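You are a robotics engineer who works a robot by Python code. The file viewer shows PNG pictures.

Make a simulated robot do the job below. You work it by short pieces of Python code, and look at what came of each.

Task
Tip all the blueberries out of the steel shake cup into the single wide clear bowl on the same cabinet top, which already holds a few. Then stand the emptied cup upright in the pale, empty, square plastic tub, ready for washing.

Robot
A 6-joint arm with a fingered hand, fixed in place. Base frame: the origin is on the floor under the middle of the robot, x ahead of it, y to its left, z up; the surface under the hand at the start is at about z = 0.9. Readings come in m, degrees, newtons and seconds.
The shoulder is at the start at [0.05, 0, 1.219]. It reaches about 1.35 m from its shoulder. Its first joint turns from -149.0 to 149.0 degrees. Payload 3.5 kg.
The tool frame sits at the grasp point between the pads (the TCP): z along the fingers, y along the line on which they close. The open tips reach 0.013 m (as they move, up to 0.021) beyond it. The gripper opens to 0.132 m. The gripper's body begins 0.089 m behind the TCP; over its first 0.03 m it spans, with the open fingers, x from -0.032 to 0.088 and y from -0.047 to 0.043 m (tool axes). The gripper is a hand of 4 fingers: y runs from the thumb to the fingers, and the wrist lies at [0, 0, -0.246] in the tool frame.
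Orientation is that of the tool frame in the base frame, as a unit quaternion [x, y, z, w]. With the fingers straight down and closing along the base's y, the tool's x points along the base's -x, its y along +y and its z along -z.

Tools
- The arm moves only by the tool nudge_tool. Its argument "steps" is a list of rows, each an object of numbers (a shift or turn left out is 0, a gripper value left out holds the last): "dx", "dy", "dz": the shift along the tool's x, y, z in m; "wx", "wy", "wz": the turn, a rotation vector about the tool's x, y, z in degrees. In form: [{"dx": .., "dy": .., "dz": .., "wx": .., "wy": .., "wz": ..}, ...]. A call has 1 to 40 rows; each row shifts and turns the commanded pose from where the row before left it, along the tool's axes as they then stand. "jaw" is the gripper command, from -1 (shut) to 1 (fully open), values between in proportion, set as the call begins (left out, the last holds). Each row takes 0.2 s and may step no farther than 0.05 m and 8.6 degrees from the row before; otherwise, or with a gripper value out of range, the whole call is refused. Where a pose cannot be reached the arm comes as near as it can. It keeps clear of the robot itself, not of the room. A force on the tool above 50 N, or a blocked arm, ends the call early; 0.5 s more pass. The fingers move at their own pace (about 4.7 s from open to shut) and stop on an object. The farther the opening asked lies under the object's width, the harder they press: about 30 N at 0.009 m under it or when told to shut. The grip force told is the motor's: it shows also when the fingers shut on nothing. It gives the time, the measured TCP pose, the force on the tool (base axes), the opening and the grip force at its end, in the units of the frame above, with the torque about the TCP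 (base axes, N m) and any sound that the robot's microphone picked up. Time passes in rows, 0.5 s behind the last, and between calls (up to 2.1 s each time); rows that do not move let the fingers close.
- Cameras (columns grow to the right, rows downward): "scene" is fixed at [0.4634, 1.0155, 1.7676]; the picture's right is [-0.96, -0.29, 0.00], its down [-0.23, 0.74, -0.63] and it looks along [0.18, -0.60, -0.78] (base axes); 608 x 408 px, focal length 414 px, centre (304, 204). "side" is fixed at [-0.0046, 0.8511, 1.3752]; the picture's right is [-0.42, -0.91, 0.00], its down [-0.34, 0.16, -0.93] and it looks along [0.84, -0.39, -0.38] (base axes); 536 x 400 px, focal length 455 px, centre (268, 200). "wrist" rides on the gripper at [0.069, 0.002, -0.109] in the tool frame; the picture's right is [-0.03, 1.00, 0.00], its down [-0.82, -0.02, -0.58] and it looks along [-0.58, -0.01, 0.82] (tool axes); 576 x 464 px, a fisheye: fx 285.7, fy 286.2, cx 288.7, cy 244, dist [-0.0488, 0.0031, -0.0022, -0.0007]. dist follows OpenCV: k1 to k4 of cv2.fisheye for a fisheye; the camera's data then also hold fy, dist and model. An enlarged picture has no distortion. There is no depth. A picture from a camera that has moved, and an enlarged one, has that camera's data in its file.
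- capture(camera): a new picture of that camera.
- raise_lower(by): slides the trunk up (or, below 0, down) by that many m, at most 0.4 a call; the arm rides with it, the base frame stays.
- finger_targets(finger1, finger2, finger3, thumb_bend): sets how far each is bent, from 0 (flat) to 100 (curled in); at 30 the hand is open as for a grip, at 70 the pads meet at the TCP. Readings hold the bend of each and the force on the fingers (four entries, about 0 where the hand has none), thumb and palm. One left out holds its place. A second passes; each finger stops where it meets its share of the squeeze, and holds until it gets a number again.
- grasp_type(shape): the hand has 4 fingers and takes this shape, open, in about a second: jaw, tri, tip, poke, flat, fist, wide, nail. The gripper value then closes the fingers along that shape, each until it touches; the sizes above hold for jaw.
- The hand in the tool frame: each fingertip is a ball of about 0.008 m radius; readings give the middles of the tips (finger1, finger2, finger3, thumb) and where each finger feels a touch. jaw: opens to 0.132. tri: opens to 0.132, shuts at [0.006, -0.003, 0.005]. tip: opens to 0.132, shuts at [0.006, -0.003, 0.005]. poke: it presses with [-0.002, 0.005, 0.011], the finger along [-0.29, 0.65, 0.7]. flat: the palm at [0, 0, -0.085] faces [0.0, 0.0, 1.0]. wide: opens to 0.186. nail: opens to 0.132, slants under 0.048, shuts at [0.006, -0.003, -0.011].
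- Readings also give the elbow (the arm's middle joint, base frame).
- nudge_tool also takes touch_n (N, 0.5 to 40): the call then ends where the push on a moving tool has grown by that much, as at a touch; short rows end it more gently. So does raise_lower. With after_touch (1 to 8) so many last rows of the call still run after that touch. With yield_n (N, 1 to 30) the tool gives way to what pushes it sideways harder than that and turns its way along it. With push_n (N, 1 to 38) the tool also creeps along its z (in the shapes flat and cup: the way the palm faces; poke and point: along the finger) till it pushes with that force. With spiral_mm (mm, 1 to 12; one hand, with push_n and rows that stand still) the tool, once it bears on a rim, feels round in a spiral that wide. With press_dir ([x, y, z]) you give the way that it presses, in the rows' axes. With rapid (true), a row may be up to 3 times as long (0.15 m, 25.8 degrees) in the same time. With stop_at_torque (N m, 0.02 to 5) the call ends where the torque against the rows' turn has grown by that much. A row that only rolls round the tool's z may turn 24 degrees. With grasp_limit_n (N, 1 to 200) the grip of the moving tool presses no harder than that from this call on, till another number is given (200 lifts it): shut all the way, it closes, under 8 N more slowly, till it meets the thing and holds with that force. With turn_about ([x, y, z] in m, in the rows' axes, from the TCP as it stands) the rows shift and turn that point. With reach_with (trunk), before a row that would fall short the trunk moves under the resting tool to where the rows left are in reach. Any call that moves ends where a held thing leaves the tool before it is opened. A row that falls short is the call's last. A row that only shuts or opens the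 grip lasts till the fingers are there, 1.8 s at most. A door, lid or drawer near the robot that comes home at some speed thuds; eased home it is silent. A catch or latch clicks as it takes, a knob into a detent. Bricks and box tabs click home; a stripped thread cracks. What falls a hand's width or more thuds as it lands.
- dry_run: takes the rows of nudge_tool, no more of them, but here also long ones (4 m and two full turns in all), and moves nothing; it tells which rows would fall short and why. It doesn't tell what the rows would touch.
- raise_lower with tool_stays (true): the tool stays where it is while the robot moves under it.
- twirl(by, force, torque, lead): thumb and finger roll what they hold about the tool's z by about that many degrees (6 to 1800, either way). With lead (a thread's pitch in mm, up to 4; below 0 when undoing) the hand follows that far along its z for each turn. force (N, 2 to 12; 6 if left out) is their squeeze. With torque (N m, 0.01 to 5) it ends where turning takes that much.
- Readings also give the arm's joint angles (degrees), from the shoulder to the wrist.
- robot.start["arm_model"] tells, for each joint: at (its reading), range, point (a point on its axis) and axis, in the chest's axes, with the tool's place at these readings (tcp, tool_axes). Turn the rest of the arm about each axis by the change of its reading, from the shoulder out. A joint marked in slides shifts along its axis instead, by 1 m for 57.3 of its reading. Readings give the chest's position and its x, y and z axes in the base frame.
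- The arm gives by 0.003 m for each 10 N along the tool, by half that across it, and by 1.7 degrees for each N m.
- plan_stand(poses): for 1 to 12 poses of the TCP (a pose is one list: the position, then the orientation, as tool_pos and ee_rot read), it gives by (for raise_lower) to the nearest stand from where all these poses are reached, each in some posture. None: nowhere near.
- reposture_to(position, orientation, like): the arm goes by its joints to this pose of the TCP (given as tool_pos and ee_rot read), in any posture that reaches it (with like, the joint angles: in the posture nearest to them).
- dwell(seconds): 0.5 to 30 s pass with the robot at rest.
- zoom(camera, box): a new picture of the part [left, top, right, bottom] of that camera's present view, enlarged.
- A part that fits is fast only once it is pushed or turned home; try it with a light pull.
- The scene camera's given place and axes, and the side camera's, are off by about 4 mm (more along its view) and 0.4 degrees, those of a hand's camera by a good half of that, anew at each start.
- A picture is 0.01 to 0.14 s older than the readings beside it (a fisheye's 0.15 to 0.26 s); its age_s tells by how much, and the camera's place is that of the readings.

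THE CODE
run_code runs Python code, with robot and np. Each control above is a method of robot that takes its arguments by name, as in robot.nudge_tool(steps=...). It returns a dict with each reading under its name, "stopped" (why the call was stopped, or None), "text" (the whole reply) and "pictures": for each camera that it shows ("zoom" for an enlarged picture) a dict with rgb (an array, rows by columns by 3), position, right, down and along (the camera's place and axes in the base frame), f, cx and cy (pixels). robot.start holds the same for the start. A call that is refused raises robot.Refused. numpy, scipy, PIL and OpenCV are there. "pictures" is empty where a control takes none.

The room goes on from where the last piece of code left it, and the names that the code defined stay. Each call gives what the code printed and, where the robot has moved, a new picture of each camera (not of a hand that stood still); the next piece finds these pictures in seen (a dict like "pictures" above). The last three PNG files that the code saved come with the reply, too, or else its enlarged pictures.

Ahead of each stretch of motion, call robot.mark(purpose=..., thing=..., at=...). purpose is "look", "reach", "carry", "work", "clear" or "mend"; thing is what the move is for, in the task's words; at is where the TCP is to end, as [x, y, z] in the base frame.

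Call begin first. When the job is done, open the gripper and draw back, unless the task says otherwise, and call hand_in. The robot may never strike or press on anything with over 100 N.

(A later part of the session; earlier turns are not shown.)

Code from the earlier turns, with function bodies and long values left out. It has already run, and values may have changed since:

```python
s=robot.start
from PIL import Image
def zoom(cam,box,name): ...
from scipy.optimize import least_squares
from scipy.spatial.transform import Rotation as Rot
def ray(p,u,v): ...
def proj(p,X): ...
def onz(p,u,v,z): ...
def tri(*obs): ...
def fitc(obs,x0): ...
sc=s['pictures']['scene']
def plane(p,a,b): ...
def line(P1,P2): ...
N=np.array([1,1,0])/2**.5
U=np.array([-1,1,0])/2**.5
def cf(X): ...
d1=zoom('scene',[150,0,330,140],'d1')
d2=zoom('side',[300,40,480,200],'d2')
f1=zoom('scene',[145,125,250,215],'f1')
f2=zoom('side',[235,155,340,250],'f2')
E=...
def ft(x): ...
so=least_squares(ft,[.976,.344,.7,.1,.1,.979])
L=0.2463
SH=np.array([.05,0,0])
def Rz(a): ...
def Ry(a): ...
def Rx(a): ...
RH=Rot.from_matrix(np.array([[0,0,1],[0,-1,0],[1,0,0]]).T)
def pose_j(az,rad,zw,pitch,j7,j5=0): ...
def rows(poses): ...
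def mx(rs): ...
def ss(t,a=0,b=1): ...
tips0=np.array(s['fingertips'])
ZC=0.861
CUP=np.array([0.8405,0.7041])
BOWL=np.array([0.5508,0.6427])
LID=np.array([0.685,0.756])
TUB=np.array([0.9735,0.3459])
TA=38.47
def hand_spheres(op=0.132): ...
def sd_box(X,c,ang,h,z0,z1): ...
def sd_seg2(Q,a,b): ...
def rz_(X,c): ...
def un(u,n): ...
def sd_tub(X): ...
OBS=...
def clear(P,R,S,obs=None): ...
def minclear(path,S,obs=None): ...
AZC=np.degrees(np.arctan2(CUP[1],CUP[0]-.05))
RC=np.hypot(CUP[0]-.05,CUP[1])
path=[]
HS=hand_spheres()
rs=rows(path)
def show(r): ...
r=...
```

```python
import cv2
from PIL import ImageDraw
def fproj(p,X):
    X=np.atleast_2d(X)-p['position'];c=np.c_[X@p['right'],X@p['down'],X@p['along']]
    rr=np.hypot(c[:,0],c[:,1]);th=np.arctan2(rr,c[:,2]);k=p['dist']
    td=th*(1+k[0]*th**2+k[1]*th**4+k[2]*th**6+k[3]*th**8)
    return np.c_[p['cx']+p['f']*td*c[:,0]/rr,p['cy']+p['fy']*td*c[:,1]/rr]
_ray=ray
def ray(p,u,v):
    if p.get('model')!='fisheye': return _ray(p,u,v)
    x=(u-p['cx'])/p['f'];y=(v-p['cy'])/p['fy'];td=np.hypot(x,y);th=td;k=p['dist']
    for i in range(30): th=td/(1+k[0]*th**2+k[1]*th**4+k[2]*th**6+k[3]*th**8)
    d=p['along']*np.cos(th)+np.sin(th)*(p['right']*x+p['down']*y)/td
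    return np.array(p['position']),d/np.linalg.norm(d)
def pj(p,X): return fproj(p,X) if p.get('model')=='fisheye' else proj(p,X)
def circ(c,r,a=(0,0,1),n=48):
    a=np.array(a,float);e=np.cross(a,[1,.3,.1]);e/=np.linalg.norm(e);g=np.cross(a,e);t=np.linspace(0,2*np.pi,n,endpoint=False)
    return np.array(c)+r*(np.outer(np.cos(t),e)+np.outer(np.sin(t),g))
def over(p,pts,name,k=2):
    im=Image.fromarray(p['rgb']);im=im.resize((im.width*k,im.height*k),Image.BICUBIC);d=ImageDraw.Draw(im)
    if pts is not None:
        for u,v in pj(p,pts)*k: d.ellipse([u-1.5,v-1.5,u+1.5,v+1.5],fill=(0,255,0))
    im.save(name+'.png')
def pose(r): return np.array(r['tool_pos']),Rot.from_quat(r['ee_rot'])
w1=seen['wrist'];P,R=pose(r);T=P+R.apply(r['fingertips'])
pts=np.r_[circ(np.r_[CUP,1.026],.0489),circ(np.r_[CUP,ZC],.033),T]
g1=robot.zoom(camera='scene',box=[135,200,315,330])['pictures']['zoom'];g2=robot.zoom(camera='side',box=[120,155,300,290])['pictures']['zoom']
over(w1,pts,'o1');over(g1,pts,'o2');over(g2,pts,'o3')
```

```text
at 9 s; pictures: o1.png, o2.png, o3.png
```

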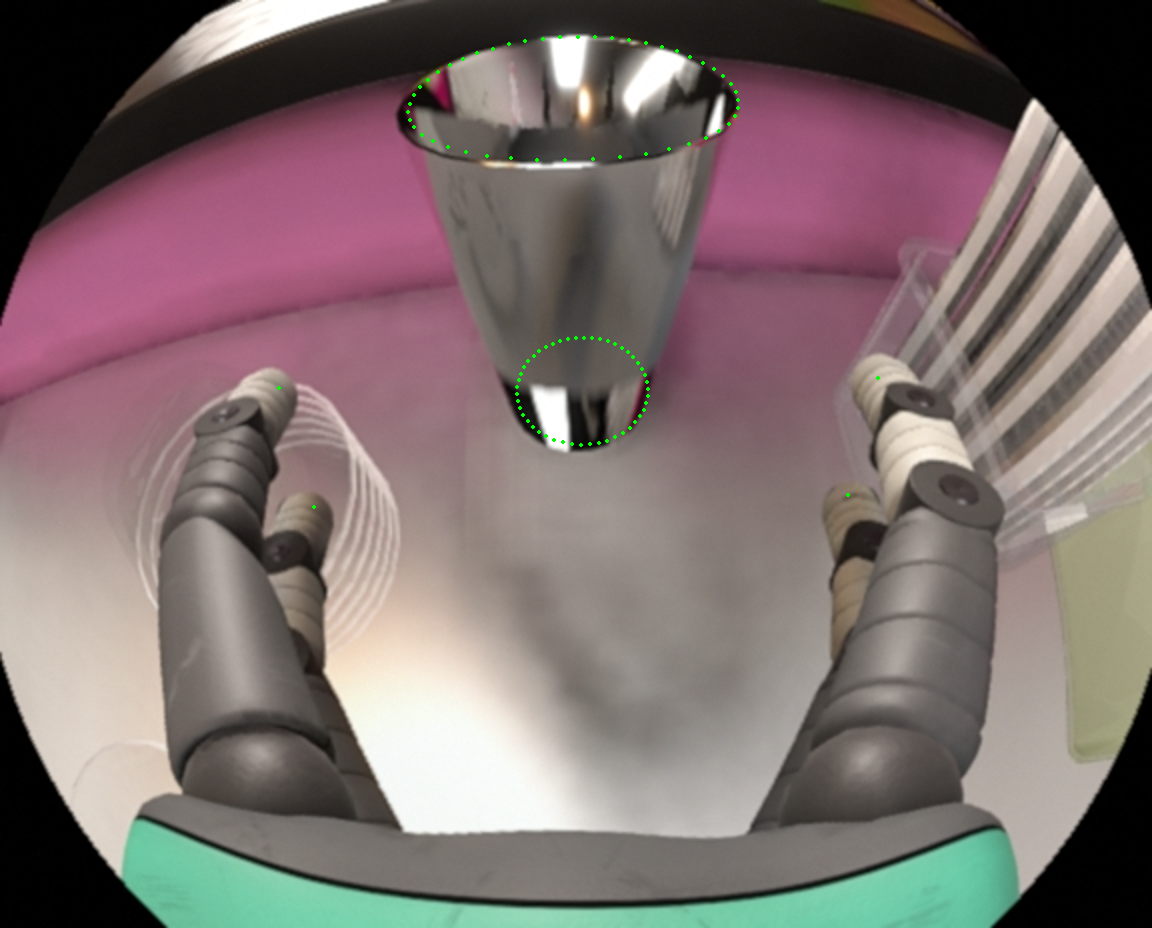

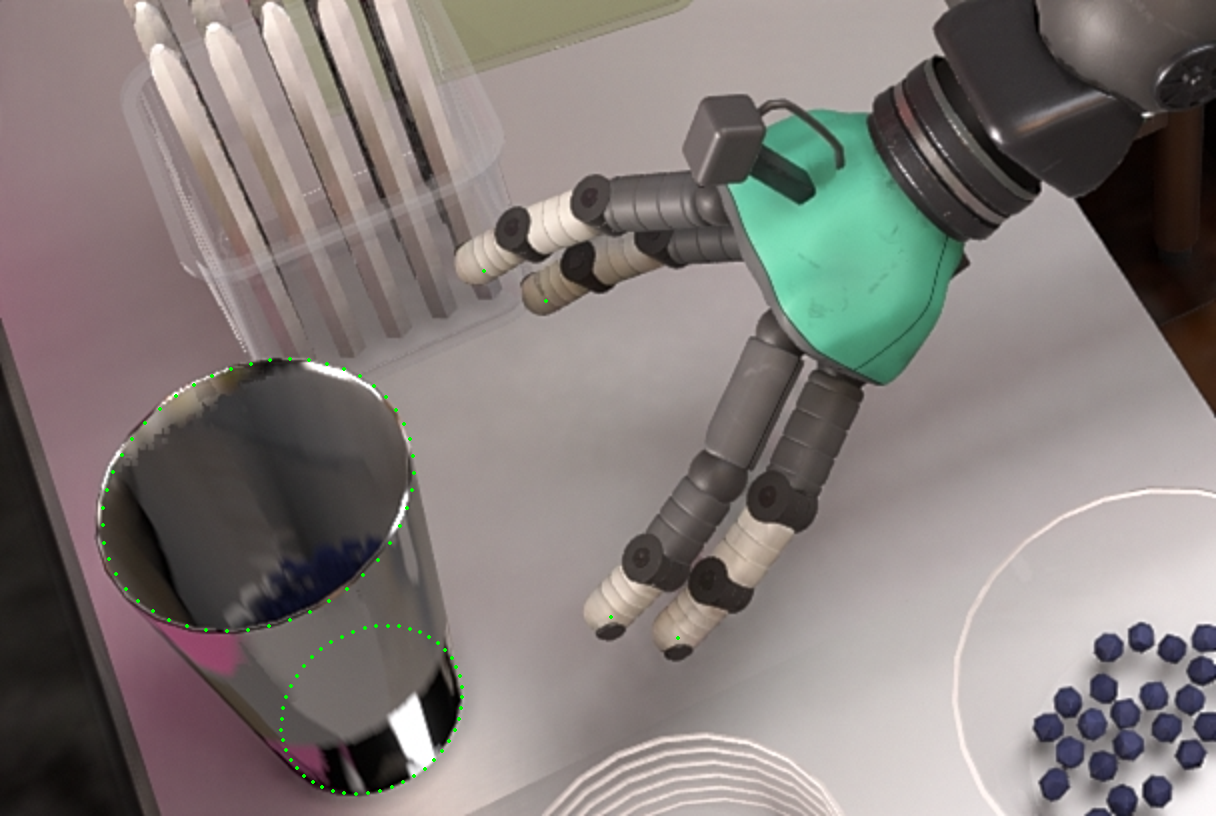

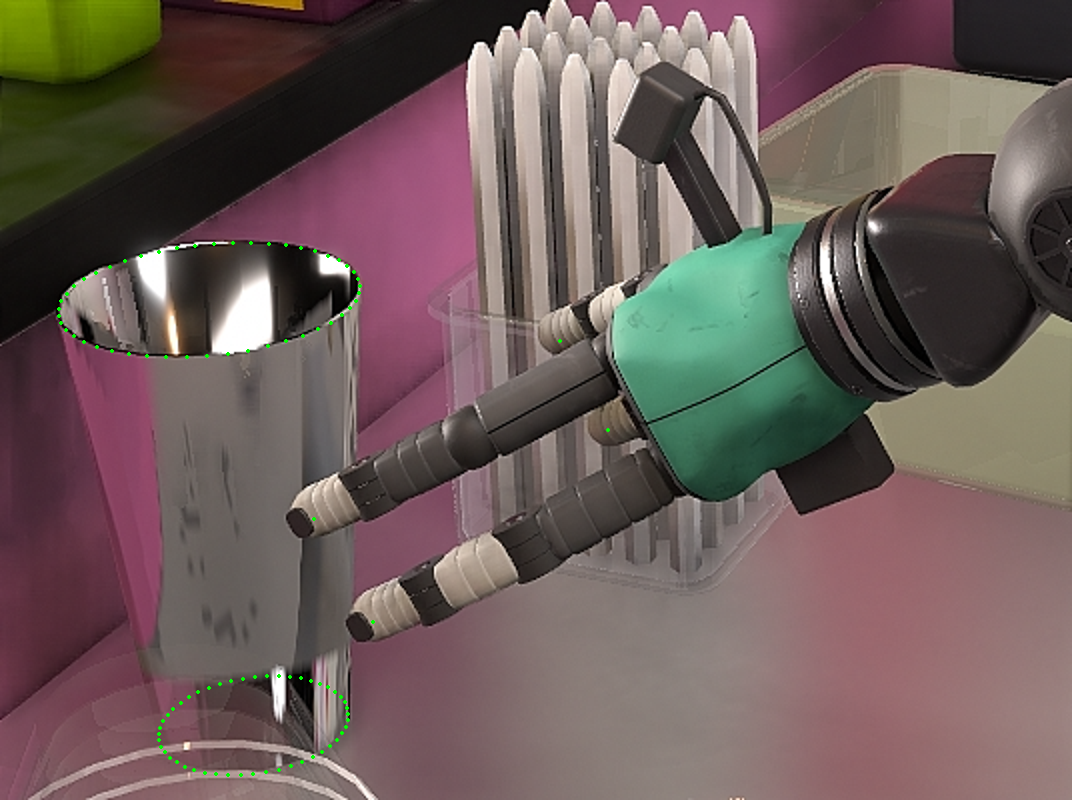

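```python
P,R=pose(r)
G=np.array([0.8424,0.7064,P[2]])
path=[(P+(G-P)*ss(t),R) for t in np.linspace(0,1,10)]
print(minclear(path,HS))
robot.mark(purpose='reach',thing='steel shake cup',at=[float(x) for x in G])
r=robot.nudge_tool(steps=rows(path));show(r)
```

```text
{'tub': 0.1784, 'straws': 0.0472, 'bowl': 0.0697, 'lids': 0.02, 'ledge': 0.0283, 'top': 0.0955}
{'stopped': None, 'time_s': 11.4, 'tool_pos': [0.8434, 0.7056, 0.9839], 'ee_rot': [0.81, 0.307, 0.467, -0.177], 'force': [0.3, 0.4, 0.7], 'wrist_torque': [0.03, 0.03, -0.04], 'gripper_width': 0.1321, 'gripper_force': 0.0, 'bend': [30.0, 30.0, 30.0, 30.0], 'finger forces': [0.0, 0.1, 0.1, 0.1, 0.0, 0.0], 'joint angles': [-41.7, 0.0, 9.4, 11.7, 0.0, -30.1, 90.1], 'chest position': [0.0015, 0.0006, 1.1086]}
at 11 s; pictures: scene, wrist, side
```

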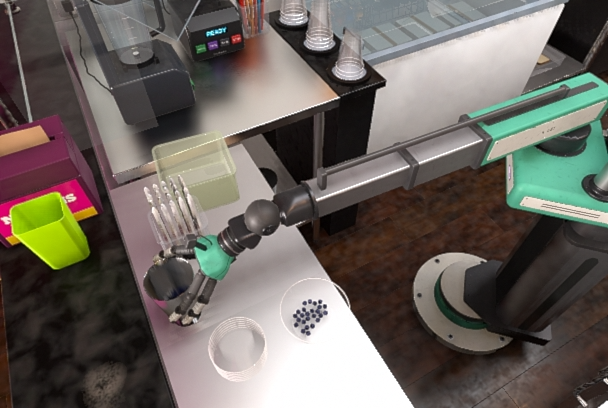

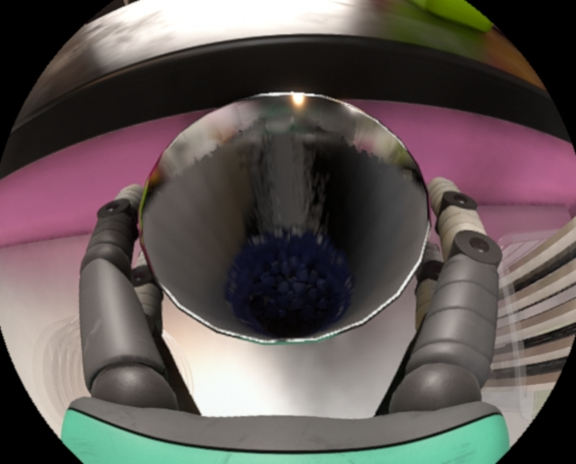

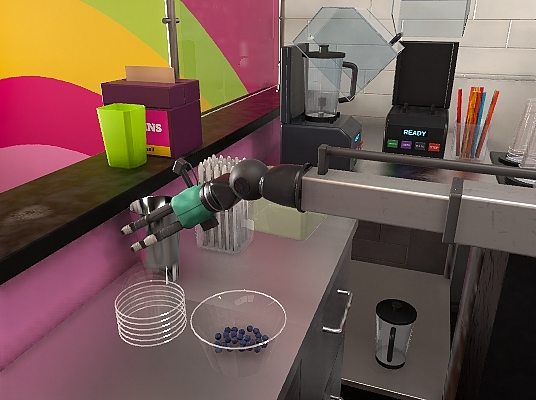

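```python
w2=seen['wrist']
r=robot.nudge_tool(steps=[{}],jaw=-1,grasp_limit_n=25);show(r);print(r['text'])
P,R=pose(r);T=P+R.apply(r['fingertips'])
pts=np.r_[circ(np.r_[CUP,1.026],.0489),circ(np.r_[CUP,ZC],.033),T]
w3=robot.capture(camera='wrist')['pictures']['wrist']
g1=robot.zoom(camera='scene',box=[120,225,270,335])['pictures']['zoom'];g2=robot.zoom(camera='side',box=[90,155,270,290])['pictures']['zoom']
over(w3,pts,'o1');over(g1,pts,'o2');over(g2,pts,'o3')
```

```text
{'stopped': None, 'time_s': 14.3, 'tool_pos': [0.8431, 0.7055, 0.9838], 'ee_rot': [0.81, 0.307, 0.467, -0.177], 'force': [-0.3, 0.1, 0.5], 'wrist_torque': [-0.05, 0.03, -0.01], 'gripper_width': 0.0811, 'gripper_force': 25.1, 'bend': [45.0, 45.0, 46.0, 45.0], 'finger forces': [23.9, 24.1, 21.2, 0.0, 27.0, 0.0], 'joint angles': [-41.7, 0.0, 9.4, 11.7, 0.0, -30.2, 90.1], 'chest position': [0.0014, 0.0006, 1.1087]}
time_s: 14.3
tool_pos: [0.8431, 0.7055, 0.9838]
ee_rot: [0.81, 0.307, 0.467, -0.177]
force: [-0.3, 0.1, 0.5]
mean force: [0.03, 0.15, 0.12]
wrist_torque: [-0.05, 0.03, -0.01]
gripper_width: 0.0811
gripper_force: 25.1
shape: jaw
bend: [45.0, 45.0, 46.0, 45.0]
finger forces: [23.9, 24.1, 21.2, 0.0, 27.0, 0.0]
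fingertips: [[0.0179, 0.0491, 0.0047], [-0.0181, 0.0485, 0.0048], [-0.018, -0.0476, 0.0045], [0.0191, -0.0505, 0.0048]]
touch: [[0.018, 0.0445, 0.0037], [-0.0183, 0.0446, 0.004], [-0.0175, -0.0427, 0.0051], [0.0189, -0.047, -0.0087]]
joint angles: [-41.7, 0.0, 9.4, 11.7, 0.0, -30.2, 90.1]
elbow: [0.6096, 0.4965, 1.1066]
joints allow a turn about the tool's z of: [80.0, -260.0]
trunk travel left (down, up): [-0.773, 0.197]
chest position: [0.0014, 0.0006, 1.1087]
chest axes: [[1.0, 0.0, 0.0001], [0.0, 1.0, 0.0], [-0.0001, 0.0, 1.0]]
at 14 s; pictures: scene, wrist, side, o1.png, o2.png, o3.png
```

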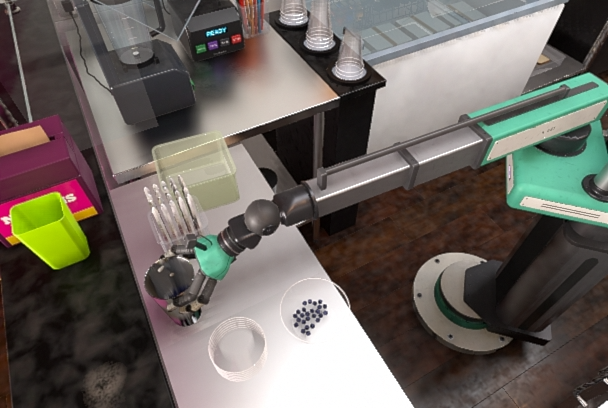

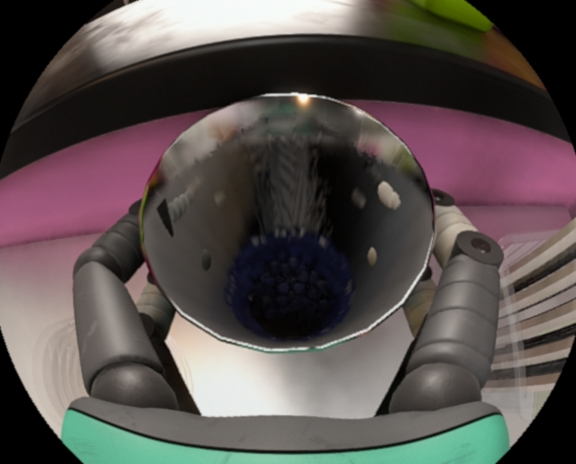

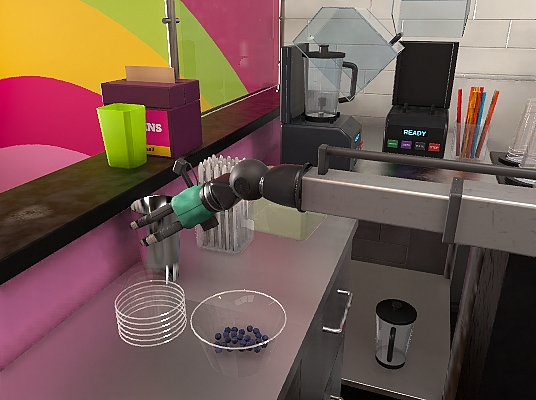

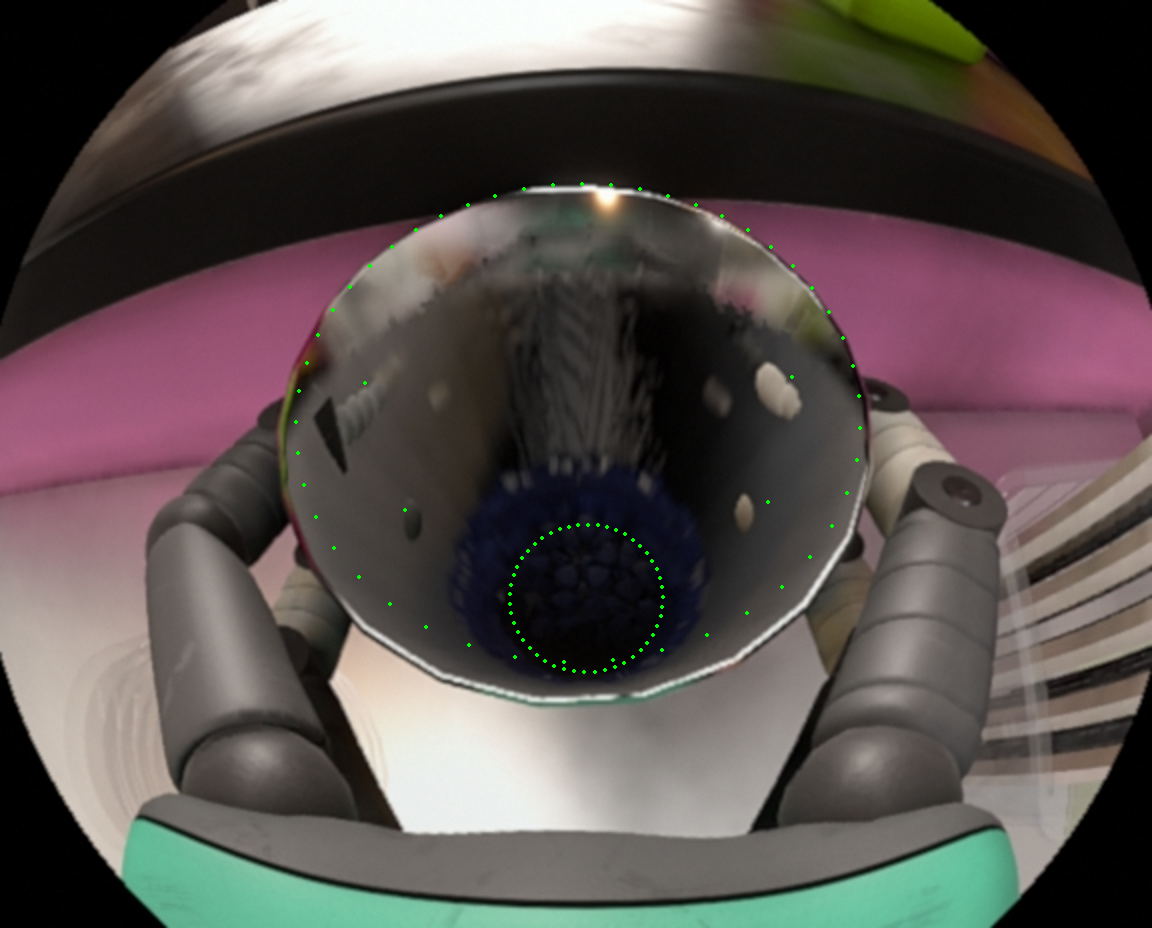

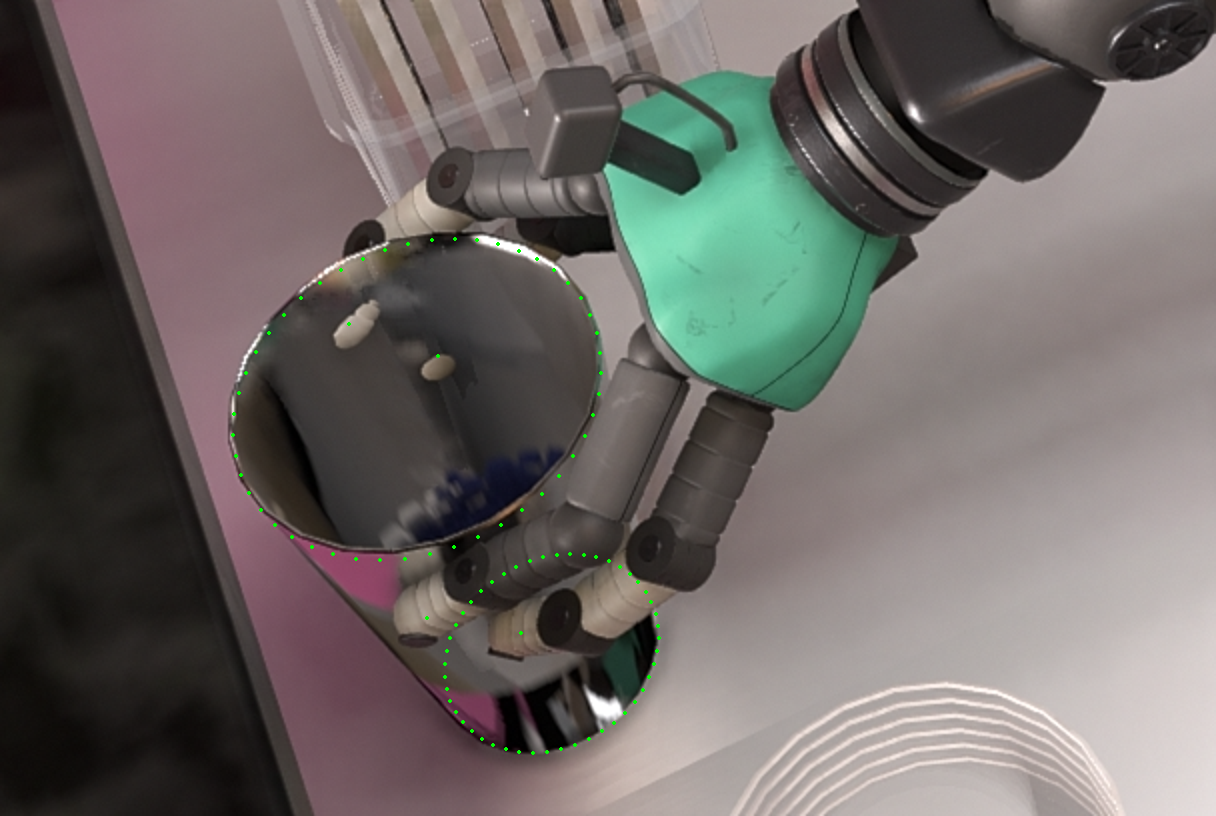

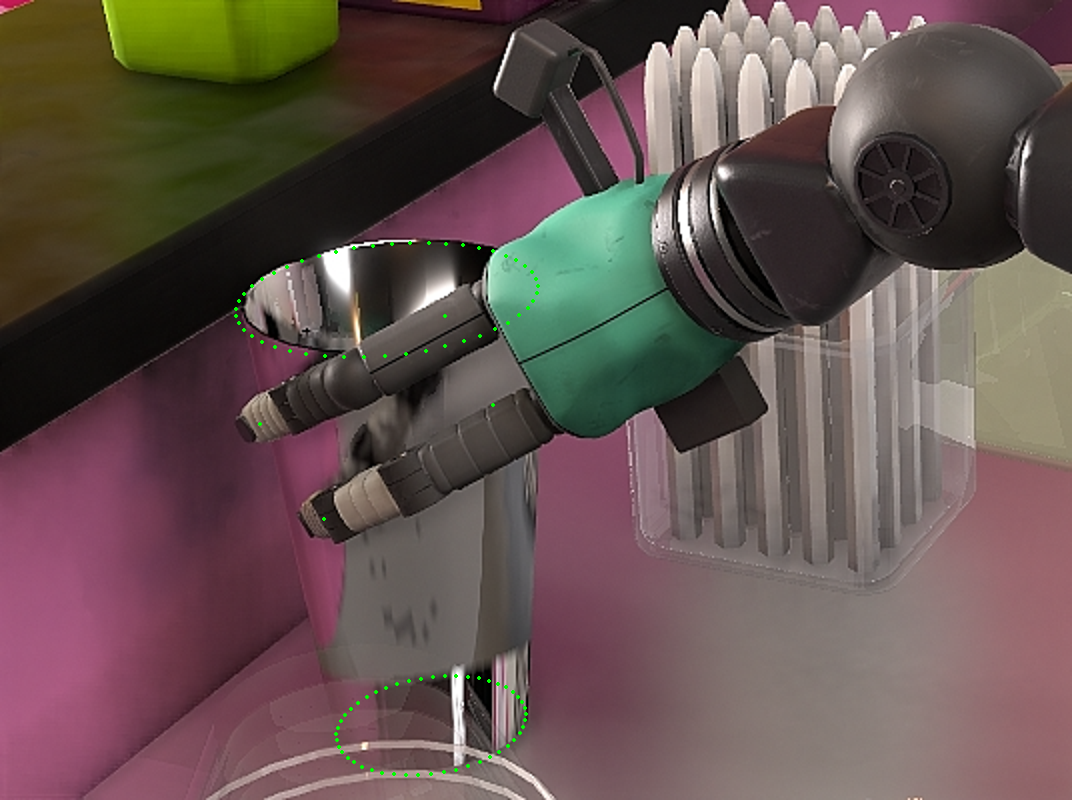

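```python
def hand_spheres(op=0.132):
    k=(0.132-op)/(0.132-0.081)
    J0=np.array([[.030,-.092],[.059,-.049],[.071,-.0155],[.074,.005]]);J1=np.array([[.030,-.092],[.062,-.050],[.058,-.014],[.050,.005]])
    J=J0+k*(J1-J0);S=[]
    for sx in(-1,1):
        for sy in(-1,1):
            for i,r in enumerate([.012,.011,.009]):
                for t in np.linspace(0,1,5):
                    q=J[i]*(1-t)+J[i+1]*t;S.append([sx*.018,sy*q[0],q[1],r])
            for z in(-.10,-.125):S.append([sx*.022,sy*.033,z,.015]);S.append([sx*.022,0,z,.015])
    for z in(-.15,-.175):S.append([0,0,z,.036])
    S+=[[0,0,-.2,.046],[0,0,-L,.055],[.074,0,-.121,.02],[.05,0,-.125,.015],[-.04,0,-.135,.024]]
    return np.array(S)
HC=hand_spheres(.081)
Pg,Rg=pose(r)
rim_t=Rg.inv().apply(np.array([0.8400,0.7026,1.0265])-Pg);bot_t=Rg.inv().apply(np.array([0.8400,0.7040,ZC])-Pg)
a_t=(rim_t-bot_t)/np.linalg.norm(rim_t-bot_t);print(rim_t,bot_t,a_t)
RR,RB=.0492,.033
def cup_spheres():
    X=np.vstack([circ(bot_t+(rim_t-bot_t)*t,RB+(RR-RB)*t,a_t,32) for t in np.linspace(0,1,25)]);return np.c_[X,np.zeros(len(X))]
CS=cup_spheres();ALL=np.r_[HC,CS]
ZW=(Pg+Rg.apply([0,0,-L]))[2];print(ZW)
def orient(z,head,roll,zw=None):
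    return Rz(head)*Ry(np.degrees(np.arcsin(((zw or ZW)-z)/L)))*RH*Rz(-roll)
def lipinfo(P,R):
    a=R.apply(a_t);p=np.r_[a[:2],0];p/=np.linalg.norm(p);d=np.array([0,0,-1.])+a[2]*a;d/=np.linalg.norm(d)
    return P+R.apply(rim_t)+RR*d,np.degrees(np.arccos(a[2])),p
def pourpose(tilt,head,back,zl):
    def f(x):
        lip,tl,p=lipinfo(x[:3],orient(x[2],head,x[3]*100));return np.r_[lip-(np.r_[BOWL,zl]-back*p),(tl-tilt)*.002]
    so=least_squares(f,[.58,.6,1.02,tilt*.0115]);x=so.x;assert so.cost<1e-9,(tilt,so.cost)
    return x[:3],orient(x[2],head,x[3]*100),x[3]*100
for tilt,head,zl in [(55,27,.992),(70,24,.978),(80,22,.970),(90,20,.962),(100,17,.957),(110,14,.954),(120,11,.954)]:
    P_,R_,ro=pourpose(tilt,head,.028,zl);p=lipinfo(P_,R_)[2]
    print(tilt,cf(P_),'roll',round(ro),'az',round(np.degrees(np.arctan2(p[1],p[0]))),'cup',clear(P_,R_,CS)['bowl'],clear(P_,R_,ALL))
```

```text
[ 0.0348  0.0001 -0.0251] [-0.1079 -0.0009  0.0587] [ 0.8626  0.0063 -0.5059]
1.107208059377835
55 [-0.0255  0.8533  1.0074] roll 63 az 138 cup 0.0256 {'tub': 0.1932, 'straws': 0.1227, 'bowl': 0.0103, 'lids': 0.104, 'ledge': 0.2537, 'top': 0.0495}
70 [-0.0191  0.8543  1.0087] roll 80 az 139 cup 0.0282 {'tub': 0.1934, 'straws': 0.1173, 'bowl': 0.0127, 'lids': 0.0997, 'ledge': 0.2536, 'top': 0.0756}
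80 [-0.0126  0.8558  1.0097] roll 92 az 141 cup 0.0295 {'tub': 0.2027, 'straws': 0.1178, 'bowl': 0.0179, 'lids': 0.0951, 'ledge': 0.2529, 'top': 0.0894}
90 [-0.0044  0.8579  1.0095] roll 105 az 143 cup 0.0292 {'tub': 0.2091, 'straws': 0.1227, 'bowl': 0.0172, 'lids': 0.0896, 'ledge': 0.245, 'top': 0.0873}
100 [0.0049 0.8594 1.0108] roll 118 az 146 cup 0.0316 {'tub': 0.2183, 'straws': 0.1316, 'bowl': 0.0178, 'lids': 0.0863, 'ledge': 0.2381, 'top': 0.0894}
110 [0.0157 0.8615 1.0123] roll 133 az 151 cup 0.035 {'tub': 0.236, 'straws': 0.1448, 'bowl': 0.022, 'lids': 0.0841, 'ledge': 0.2278, 'top': 0.0932}
120 [0.0281 0.8642 1.0151] roll 150 az 161 cup 0.0401 {'tub': 0.2651, 'straws': 0.1662, 'bowl': 0.0317, 'lids': 0.0839, 'ledge': 0.2143, 'top': 0.0931}
at 14 s; pictures: none, as the robot has not moved
```

```python
def hr(R):
    z=R.apply([0,0,1]);head=np.degrees(np.arctan2(z[1],z[0]));el=np.degrees(np.arcsin(-z[2]))
    return head,el,-np.degrees(((Rz(head)*Ry(el)*RH).inv()*R).as_rotvec()[2])
h0,el0,ro0=hr(Rg);print(h0,el0,ro0)
Pe,Re,roe=pourpose(55,27,.028,.996)
A=np.array([Pg@U,Pg@N]);B=np.array([Pe@U,Pe@N])
path=[]
for t in np.linspace(0,1,27):
    z=Pg[2]+(Pe[2]-Pg[2])*ss(t,0,.25)+.006*np.sin(np.pi*t)**2
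    n=A[1]+(B[1]-A[1])*ss(t,.06,.85);u=A[0]+(B[0]-A[0])*ss(t,.35,1)
    path.append((np.r_[un(u,n),z],orient(z,h0+(27-h0)*ss(t,.3,1),ro0+(roe-ro0)*ss(t,.42,1))))
print(minclear(path,ALL));print([clear(*p,ALL)['top'] for p in path[:8]],[clear(*p,ALL)['ledge'] for p in path[:8]],[cf(p[0])[1] for p in path[:8]])
rs=rows(path);print(mx(rs));print(robot.dry_run(steps=rs)['text']);print(path[-1][0]+path[-1][1].apply(r['fingertips']))
```

```text
41.5147858160683 30.06934243639834 -0.00013244241221770605
{'tub': 0.1847, 'straws': 0.0585, 'bowl': 0.0139, 'lids': 0.0499, 'ledge': 0.0101, 'top': -0.0003}
[-0.0003, 0.0013, 0.0053, 0.0108, 0.0169, 0.0223, 0.0259, 0.027] [0.0101, 0.0105, 0.0118, 0.0163, 0.0236, 0.032, 0.0425, 0.0552] [np.float64(1.095), np.float64(1.095), np.float64(1.0947), np.float64(1.0916), np.float64(1.0856), np.float64(1.077), np.float64(1.0661), np.float64(1.0533)]
(np.float64(0.01796479515891118), np.float64(5.83837642124107))
every row is in reach
fingertips at the last pose, as now bent (base frame): [[0.648, 0.59, 1.058], [0.656, 0.559, 1.042], [0.607, 0.584, 0.964], [0.596, 0.617, 0.978]]
[[0.6471 0.5908 1.0573]
 [0.6555 0.5597 1.0413]
 [0.6054 0.5847 0.9632]
 [0.5953 0.6178 0.9767]]
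at 14 s; pictures: scene, wrist, side
```

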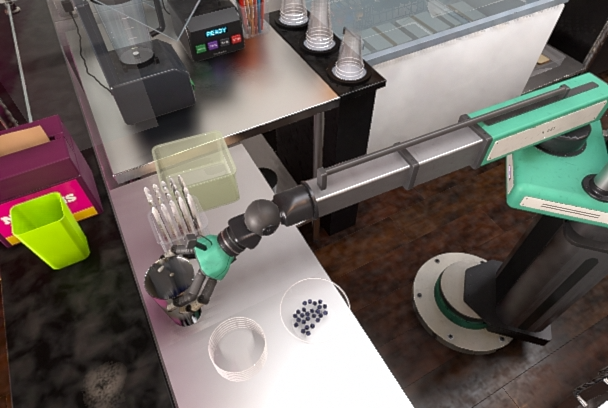

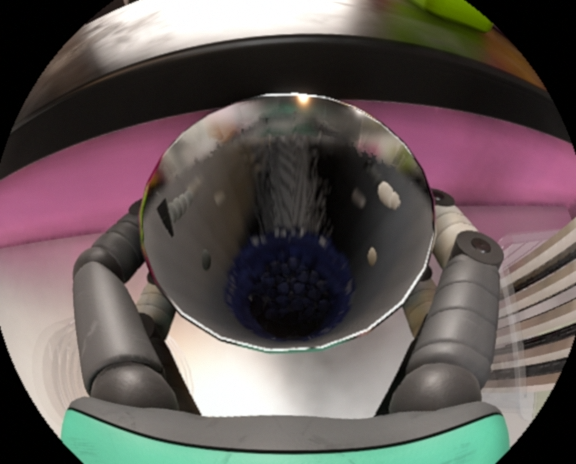

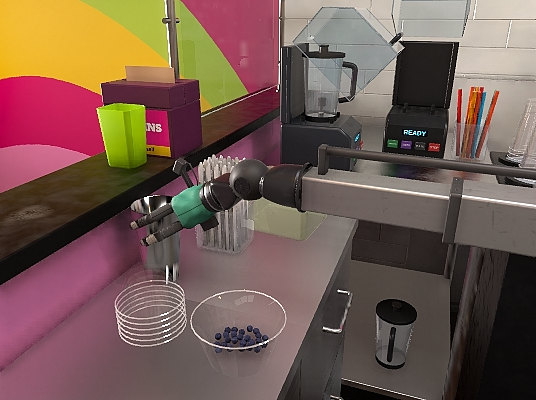

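```python
robot.mark(purpose='carry',thing='steel shake cup to the wide clear bowl',at=[float(x) for x in Pe])
r=robot.nudge_tool(steps=rs,grasp_limit_n=18);print(r['text'])
def look(r,b1=[190,215,380,360],b2=[120,215,320,365]):
    global w3,g1,g2
    P,R=pose(r);T=P+R.apply(r['fingertips'])
    pts=np.r_[P+R.apply(circ(rim_t,RR,a_t,24)),P+R.apply(circ(bot_t,RB,a_t,16)),T,circ(np.r_[BOWL,.9356],.0736,n=24)]
    w3=robot.capture(camera='wrist')['pictures']['wrist']
    g1=robot.zoom(camera='scene',box=b1)['pictures']['zoom'];g2=robot.zoom(camera='side',box=b2)['pictures']['zoom']
    over(w3,pts,'o1');over(g1,pts,'o2');over(g2,pts,'o3')
    print(lipinfo(P,R),clear(P,R,ALL))
look(r)
```

```text
time_s: 20.0
tool_pos: [0.6222, 0.5864, 1.0123]
ee_rot: [0.592, 0.586, 0.528, 0.167]
force: [-0.1, -0.2, -1.4]
wrist_torque: [0.07, 0.06, -0.03]
gripper_width: 0.0818
gripper_force: 18.3
shape: jaw
bend: [45.0, 45.0, 46.0, 45.0]
finger forces: [16.7, 17.1, 15.7, 0.0, 19.3, 0.1]
fingertips: [[0.0179, 0.0491, 0.0047], [-0.0181, 0.0485, 0.0048], [-0.0187, -0.0476, 0.0045], [0.0191, -0.0505, 0.0048]]
touch: [[0.0181, 0.045, 0.0036], [-0.0181, 0.0436, 0.0037], [-0.0179, -0.0431, 0.0062], [0.0194, -0.0473, -0.0103]]
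joint angles: [-52.5, 0.0, 2.6, 4.7, -45.5, -33.4, 78.5]
elbow: [0.3573, 0.4037, 1.106]
joints allow a turn about the tool's z of: [90.0, -250.0]
trunk travel left (down, up): [-0.773, 0.197]
chest position: [0.0006, 0.0001, 1.1068]
chest axes: [[1.0, 0.0, -0.0001], [0.0, 1.0, -0.0002], [0.0001, 0.0002, 1.0]]
(array([0.5719, 0.6244, 0.9967]), np.float64(55.16936398134064), array([-0.7577,  0.6526,  0.    ])) {'tub': 0.1931, 'straws': 0.1212, 'bowl': 0.0146, 'lids': 0.1056, 'ledge': 0.253, 'top': 0.0545}
at 20 s; pictures: scene, wrist, side, o1.png, o2.png, o3.png
```

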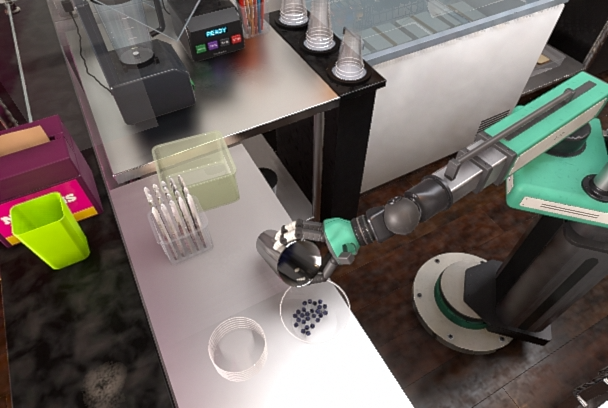

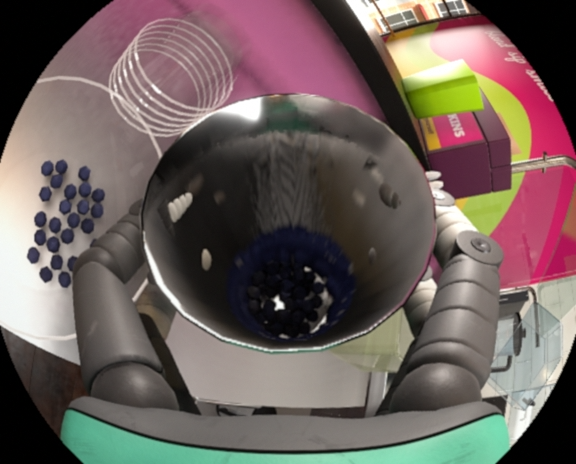

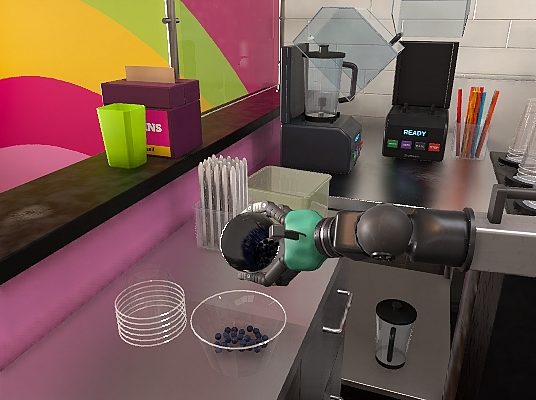

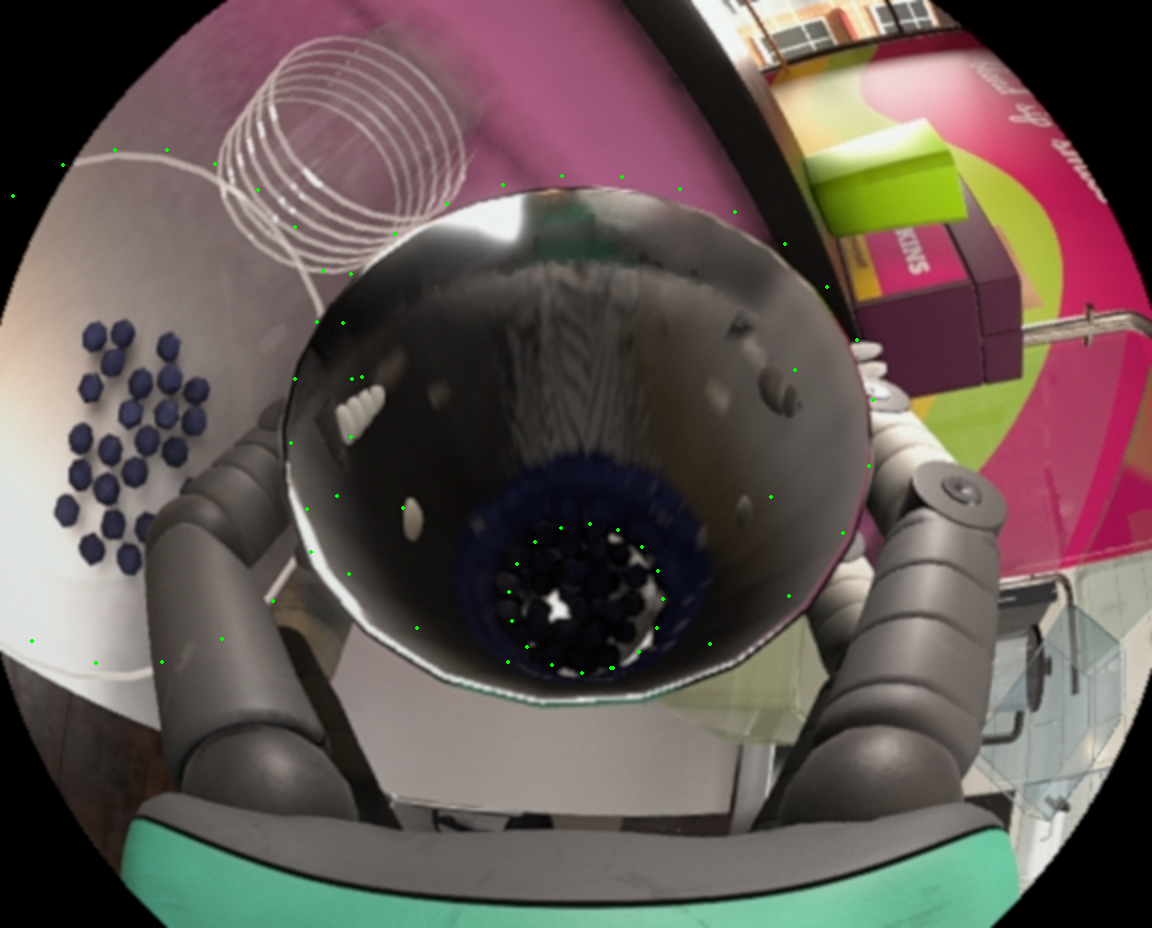

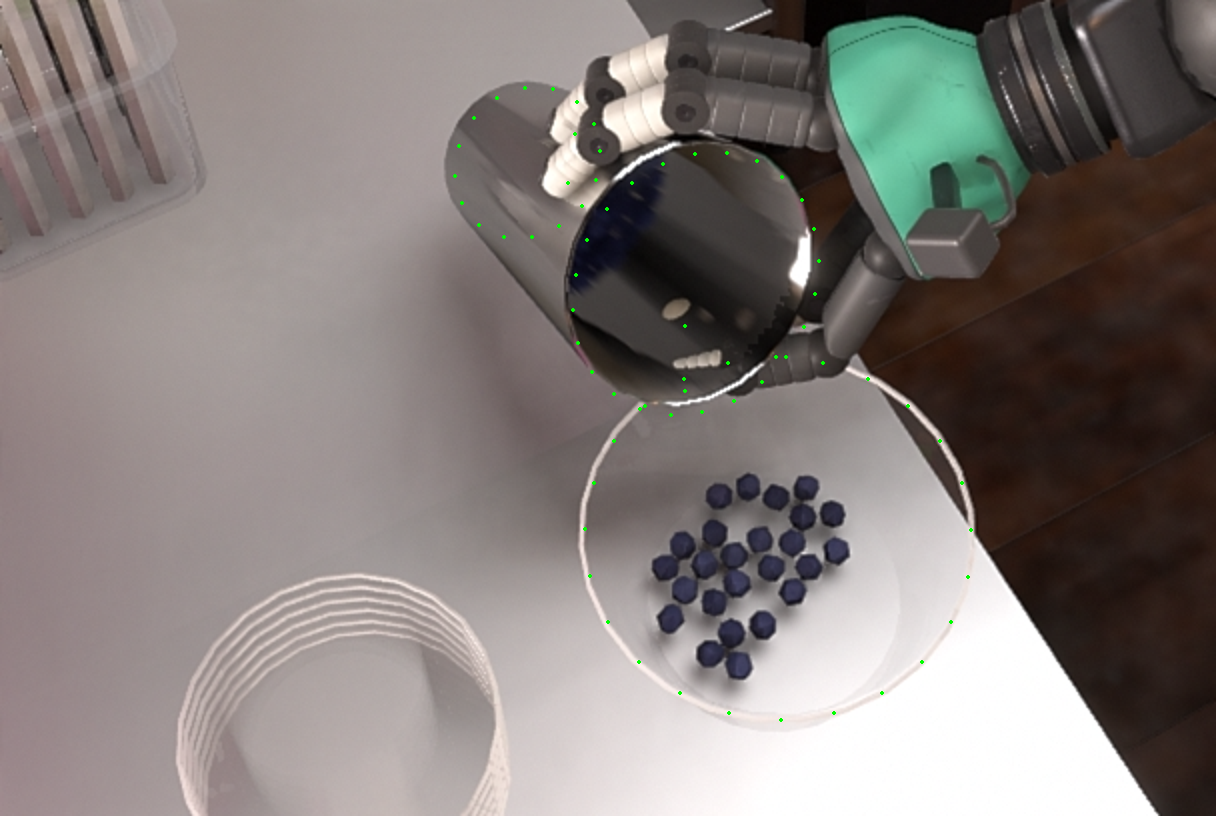

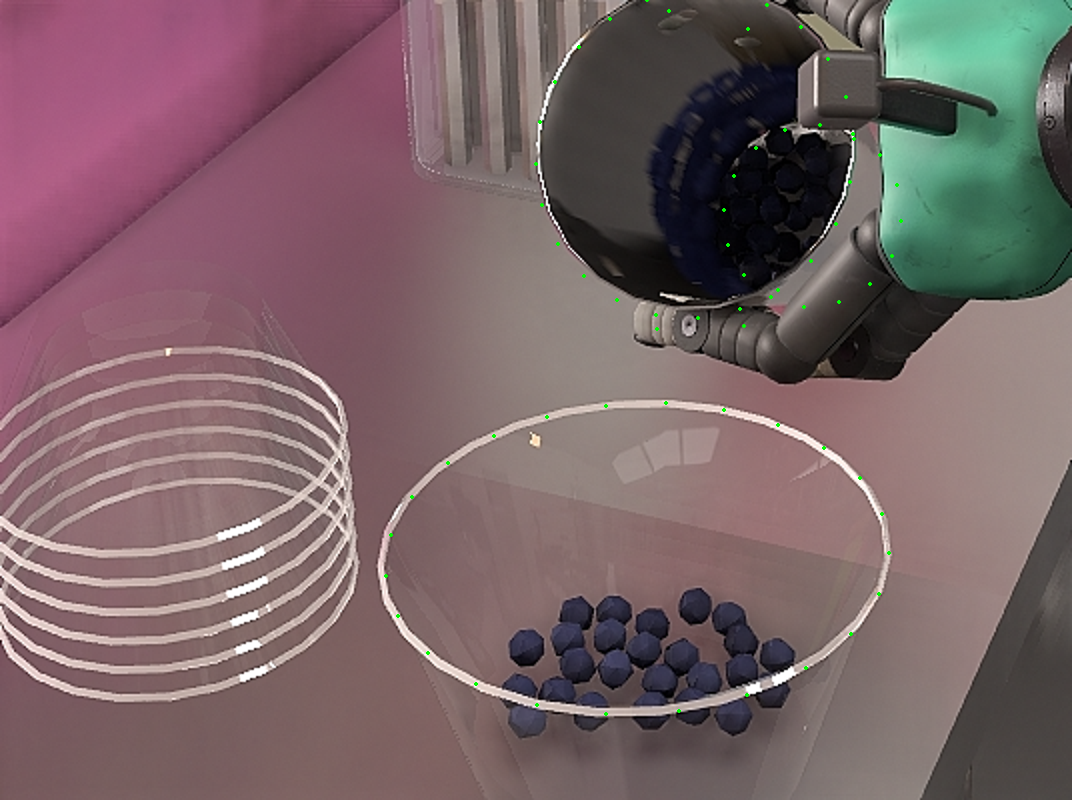

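```python
from scipy.interpolate import PchipInterpolator as PC
TK=[55,70,80,90,100,110,120,124]
fh=PC(TK,[27,24,22,20,17.5,15,12,11]);fz=PC(TK,[.996,.979,.968,.960,.953,.948,.945,.945]);fb=PC(TK,[.028,.025,.024,.024,.026,.028,.028,.028])
def pp(t):return pourpose(t,float(fh(t)),float(fb(t)),float(fz(t)))[:2]
dt=np.r_[1,2,2.8,3,3,3,2.8,2.5,2.1,1.7,1.3,1.0,np.full(28,.78)]
tl=np.r_[55,55+np.cumsum(dt)];print(tl[-1])
path=[pp(t) for t in tl]
print(minclear(path,ALL),minclear([pp(t) for t in np.arange(103,124.1,1)],ALL))
rs=rows(path);print(mx(rs));print(robot.dry_run(steps=rs)['text']);print(path[-1][0]+path[-1][1].apply(r['fingertips']))
```

```text
103.04000000000003
{'tub': 0.1925, 'straws': 0.1196, 'bowl': 0.0123, 'lids': 0.0829, 'ledge': 0.2311, 'top': 0.0534} {'tub': 0.2239, 'straws': 0.1344, 'bowl': 0.0157, 'lids': 0.0768, 'ledge': 0.188, 'top': 0.084}
(np.float64(0.0021052610330391727), np.float64(3.4675209177291686))
every row is in reach
fingertips at the last pose, as now bent (base frame): [[0.607, 0.66, 1.033], [0.623, 0.634, 1.051], [0.607, 0.573, 0.978], [0.59, 0.598, 0.957]]
[[0.6061 0.661  1.0328]
 [0.6225 0.6343 1.0505]
 [0.6066 0.5733 0.978 ]
 [0.5891 0.5991 0.9566]]
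at 20 s; pictures: scene, wrist, side
```

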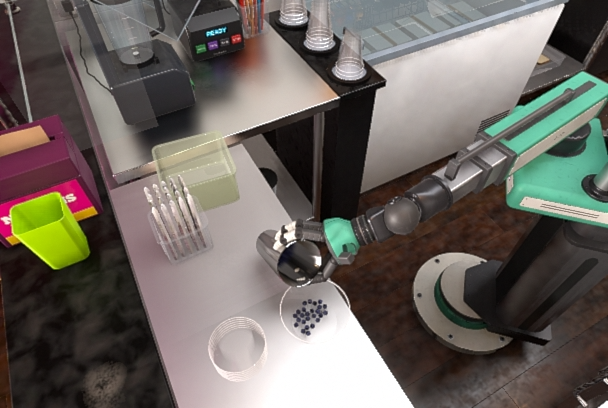

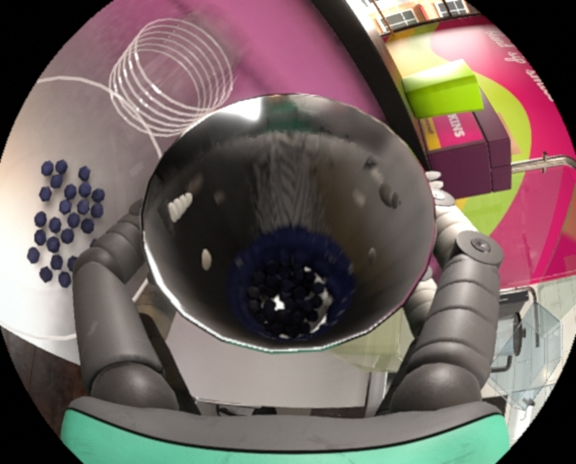

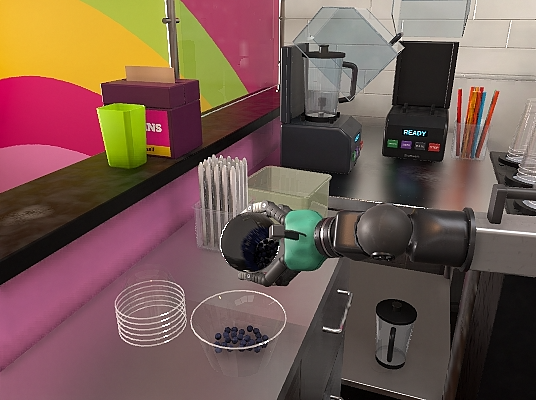

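```python
robot.mark(purpose='work',thing='tip the blueberries from the steel shake cup into the wide clear bowl',at=[float(x) for x in path[-1][0]])
r=robot.nudge_tool(steps=rs);print(r['text'])
look(r,b2=[120,215,330,390])
```

```text
time_s: 28.3
tool_pos: [0.6024, 0.6148, 1.0071]
ee_rot: [0.285, 0.789, 0.324, 0.437]
force: [1.0, -0.2, -2.3]
wrist_torque: [0.07, 0.08, -0.02]
gripper_width: 0.0818
gripper_force: 17.8
shape: jaw
bend: [45.0, 45.0, 46.0, 45.0]
finger forces: [18.0, 19.1, 16.7, 0.1, 21.5, 0.0]
fingertips: [[0.0179, 0.0491, 0.0047], [-0.0181, 0.0485, 0.0048], [-0.018, -0.0468, 0.0048], [0.0181, -0.0494, 0.0045]]
touch: [[0.0175, 0.0449, 0.0036], [-0.0178, 0.0446, 0.0033], [-0.0182, -0.0434, 0.0063], [0.0178, -0.0482, -0.0098]]
joint angles: [-58.5, 0.0, 3.7, 5.7, -56.4, -47.1, 32.0]
elbow: [0.3346, 0.4638, 1.1076]
joints allow a turn about the tool's z of: [140.0, -200.0]
trunk travel left (down, up): [-0.773, 0.197]
chest position: [0.0007, 0.0001, 1.1069]
chest axes: [[1.0, 0.0, -0.0002], [0.0, 1.0, -0.0002], [0.0002, 0.0002, 1.0]]
(array([0.5741, 0.6281, 0.9519]), np.float64(102.97213819319356), array([-0.8561,  0.5169,  0.    ])) {'tub': 0.223, 'straws': 0.1339, 'bowl': 0.0157, 'lids': 0.0834, 'ledge': 0.2318, 'top': 0.0876}
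at 28 s; pictures: scene, wrist, side, o1.png, o2.png, o3.png
```

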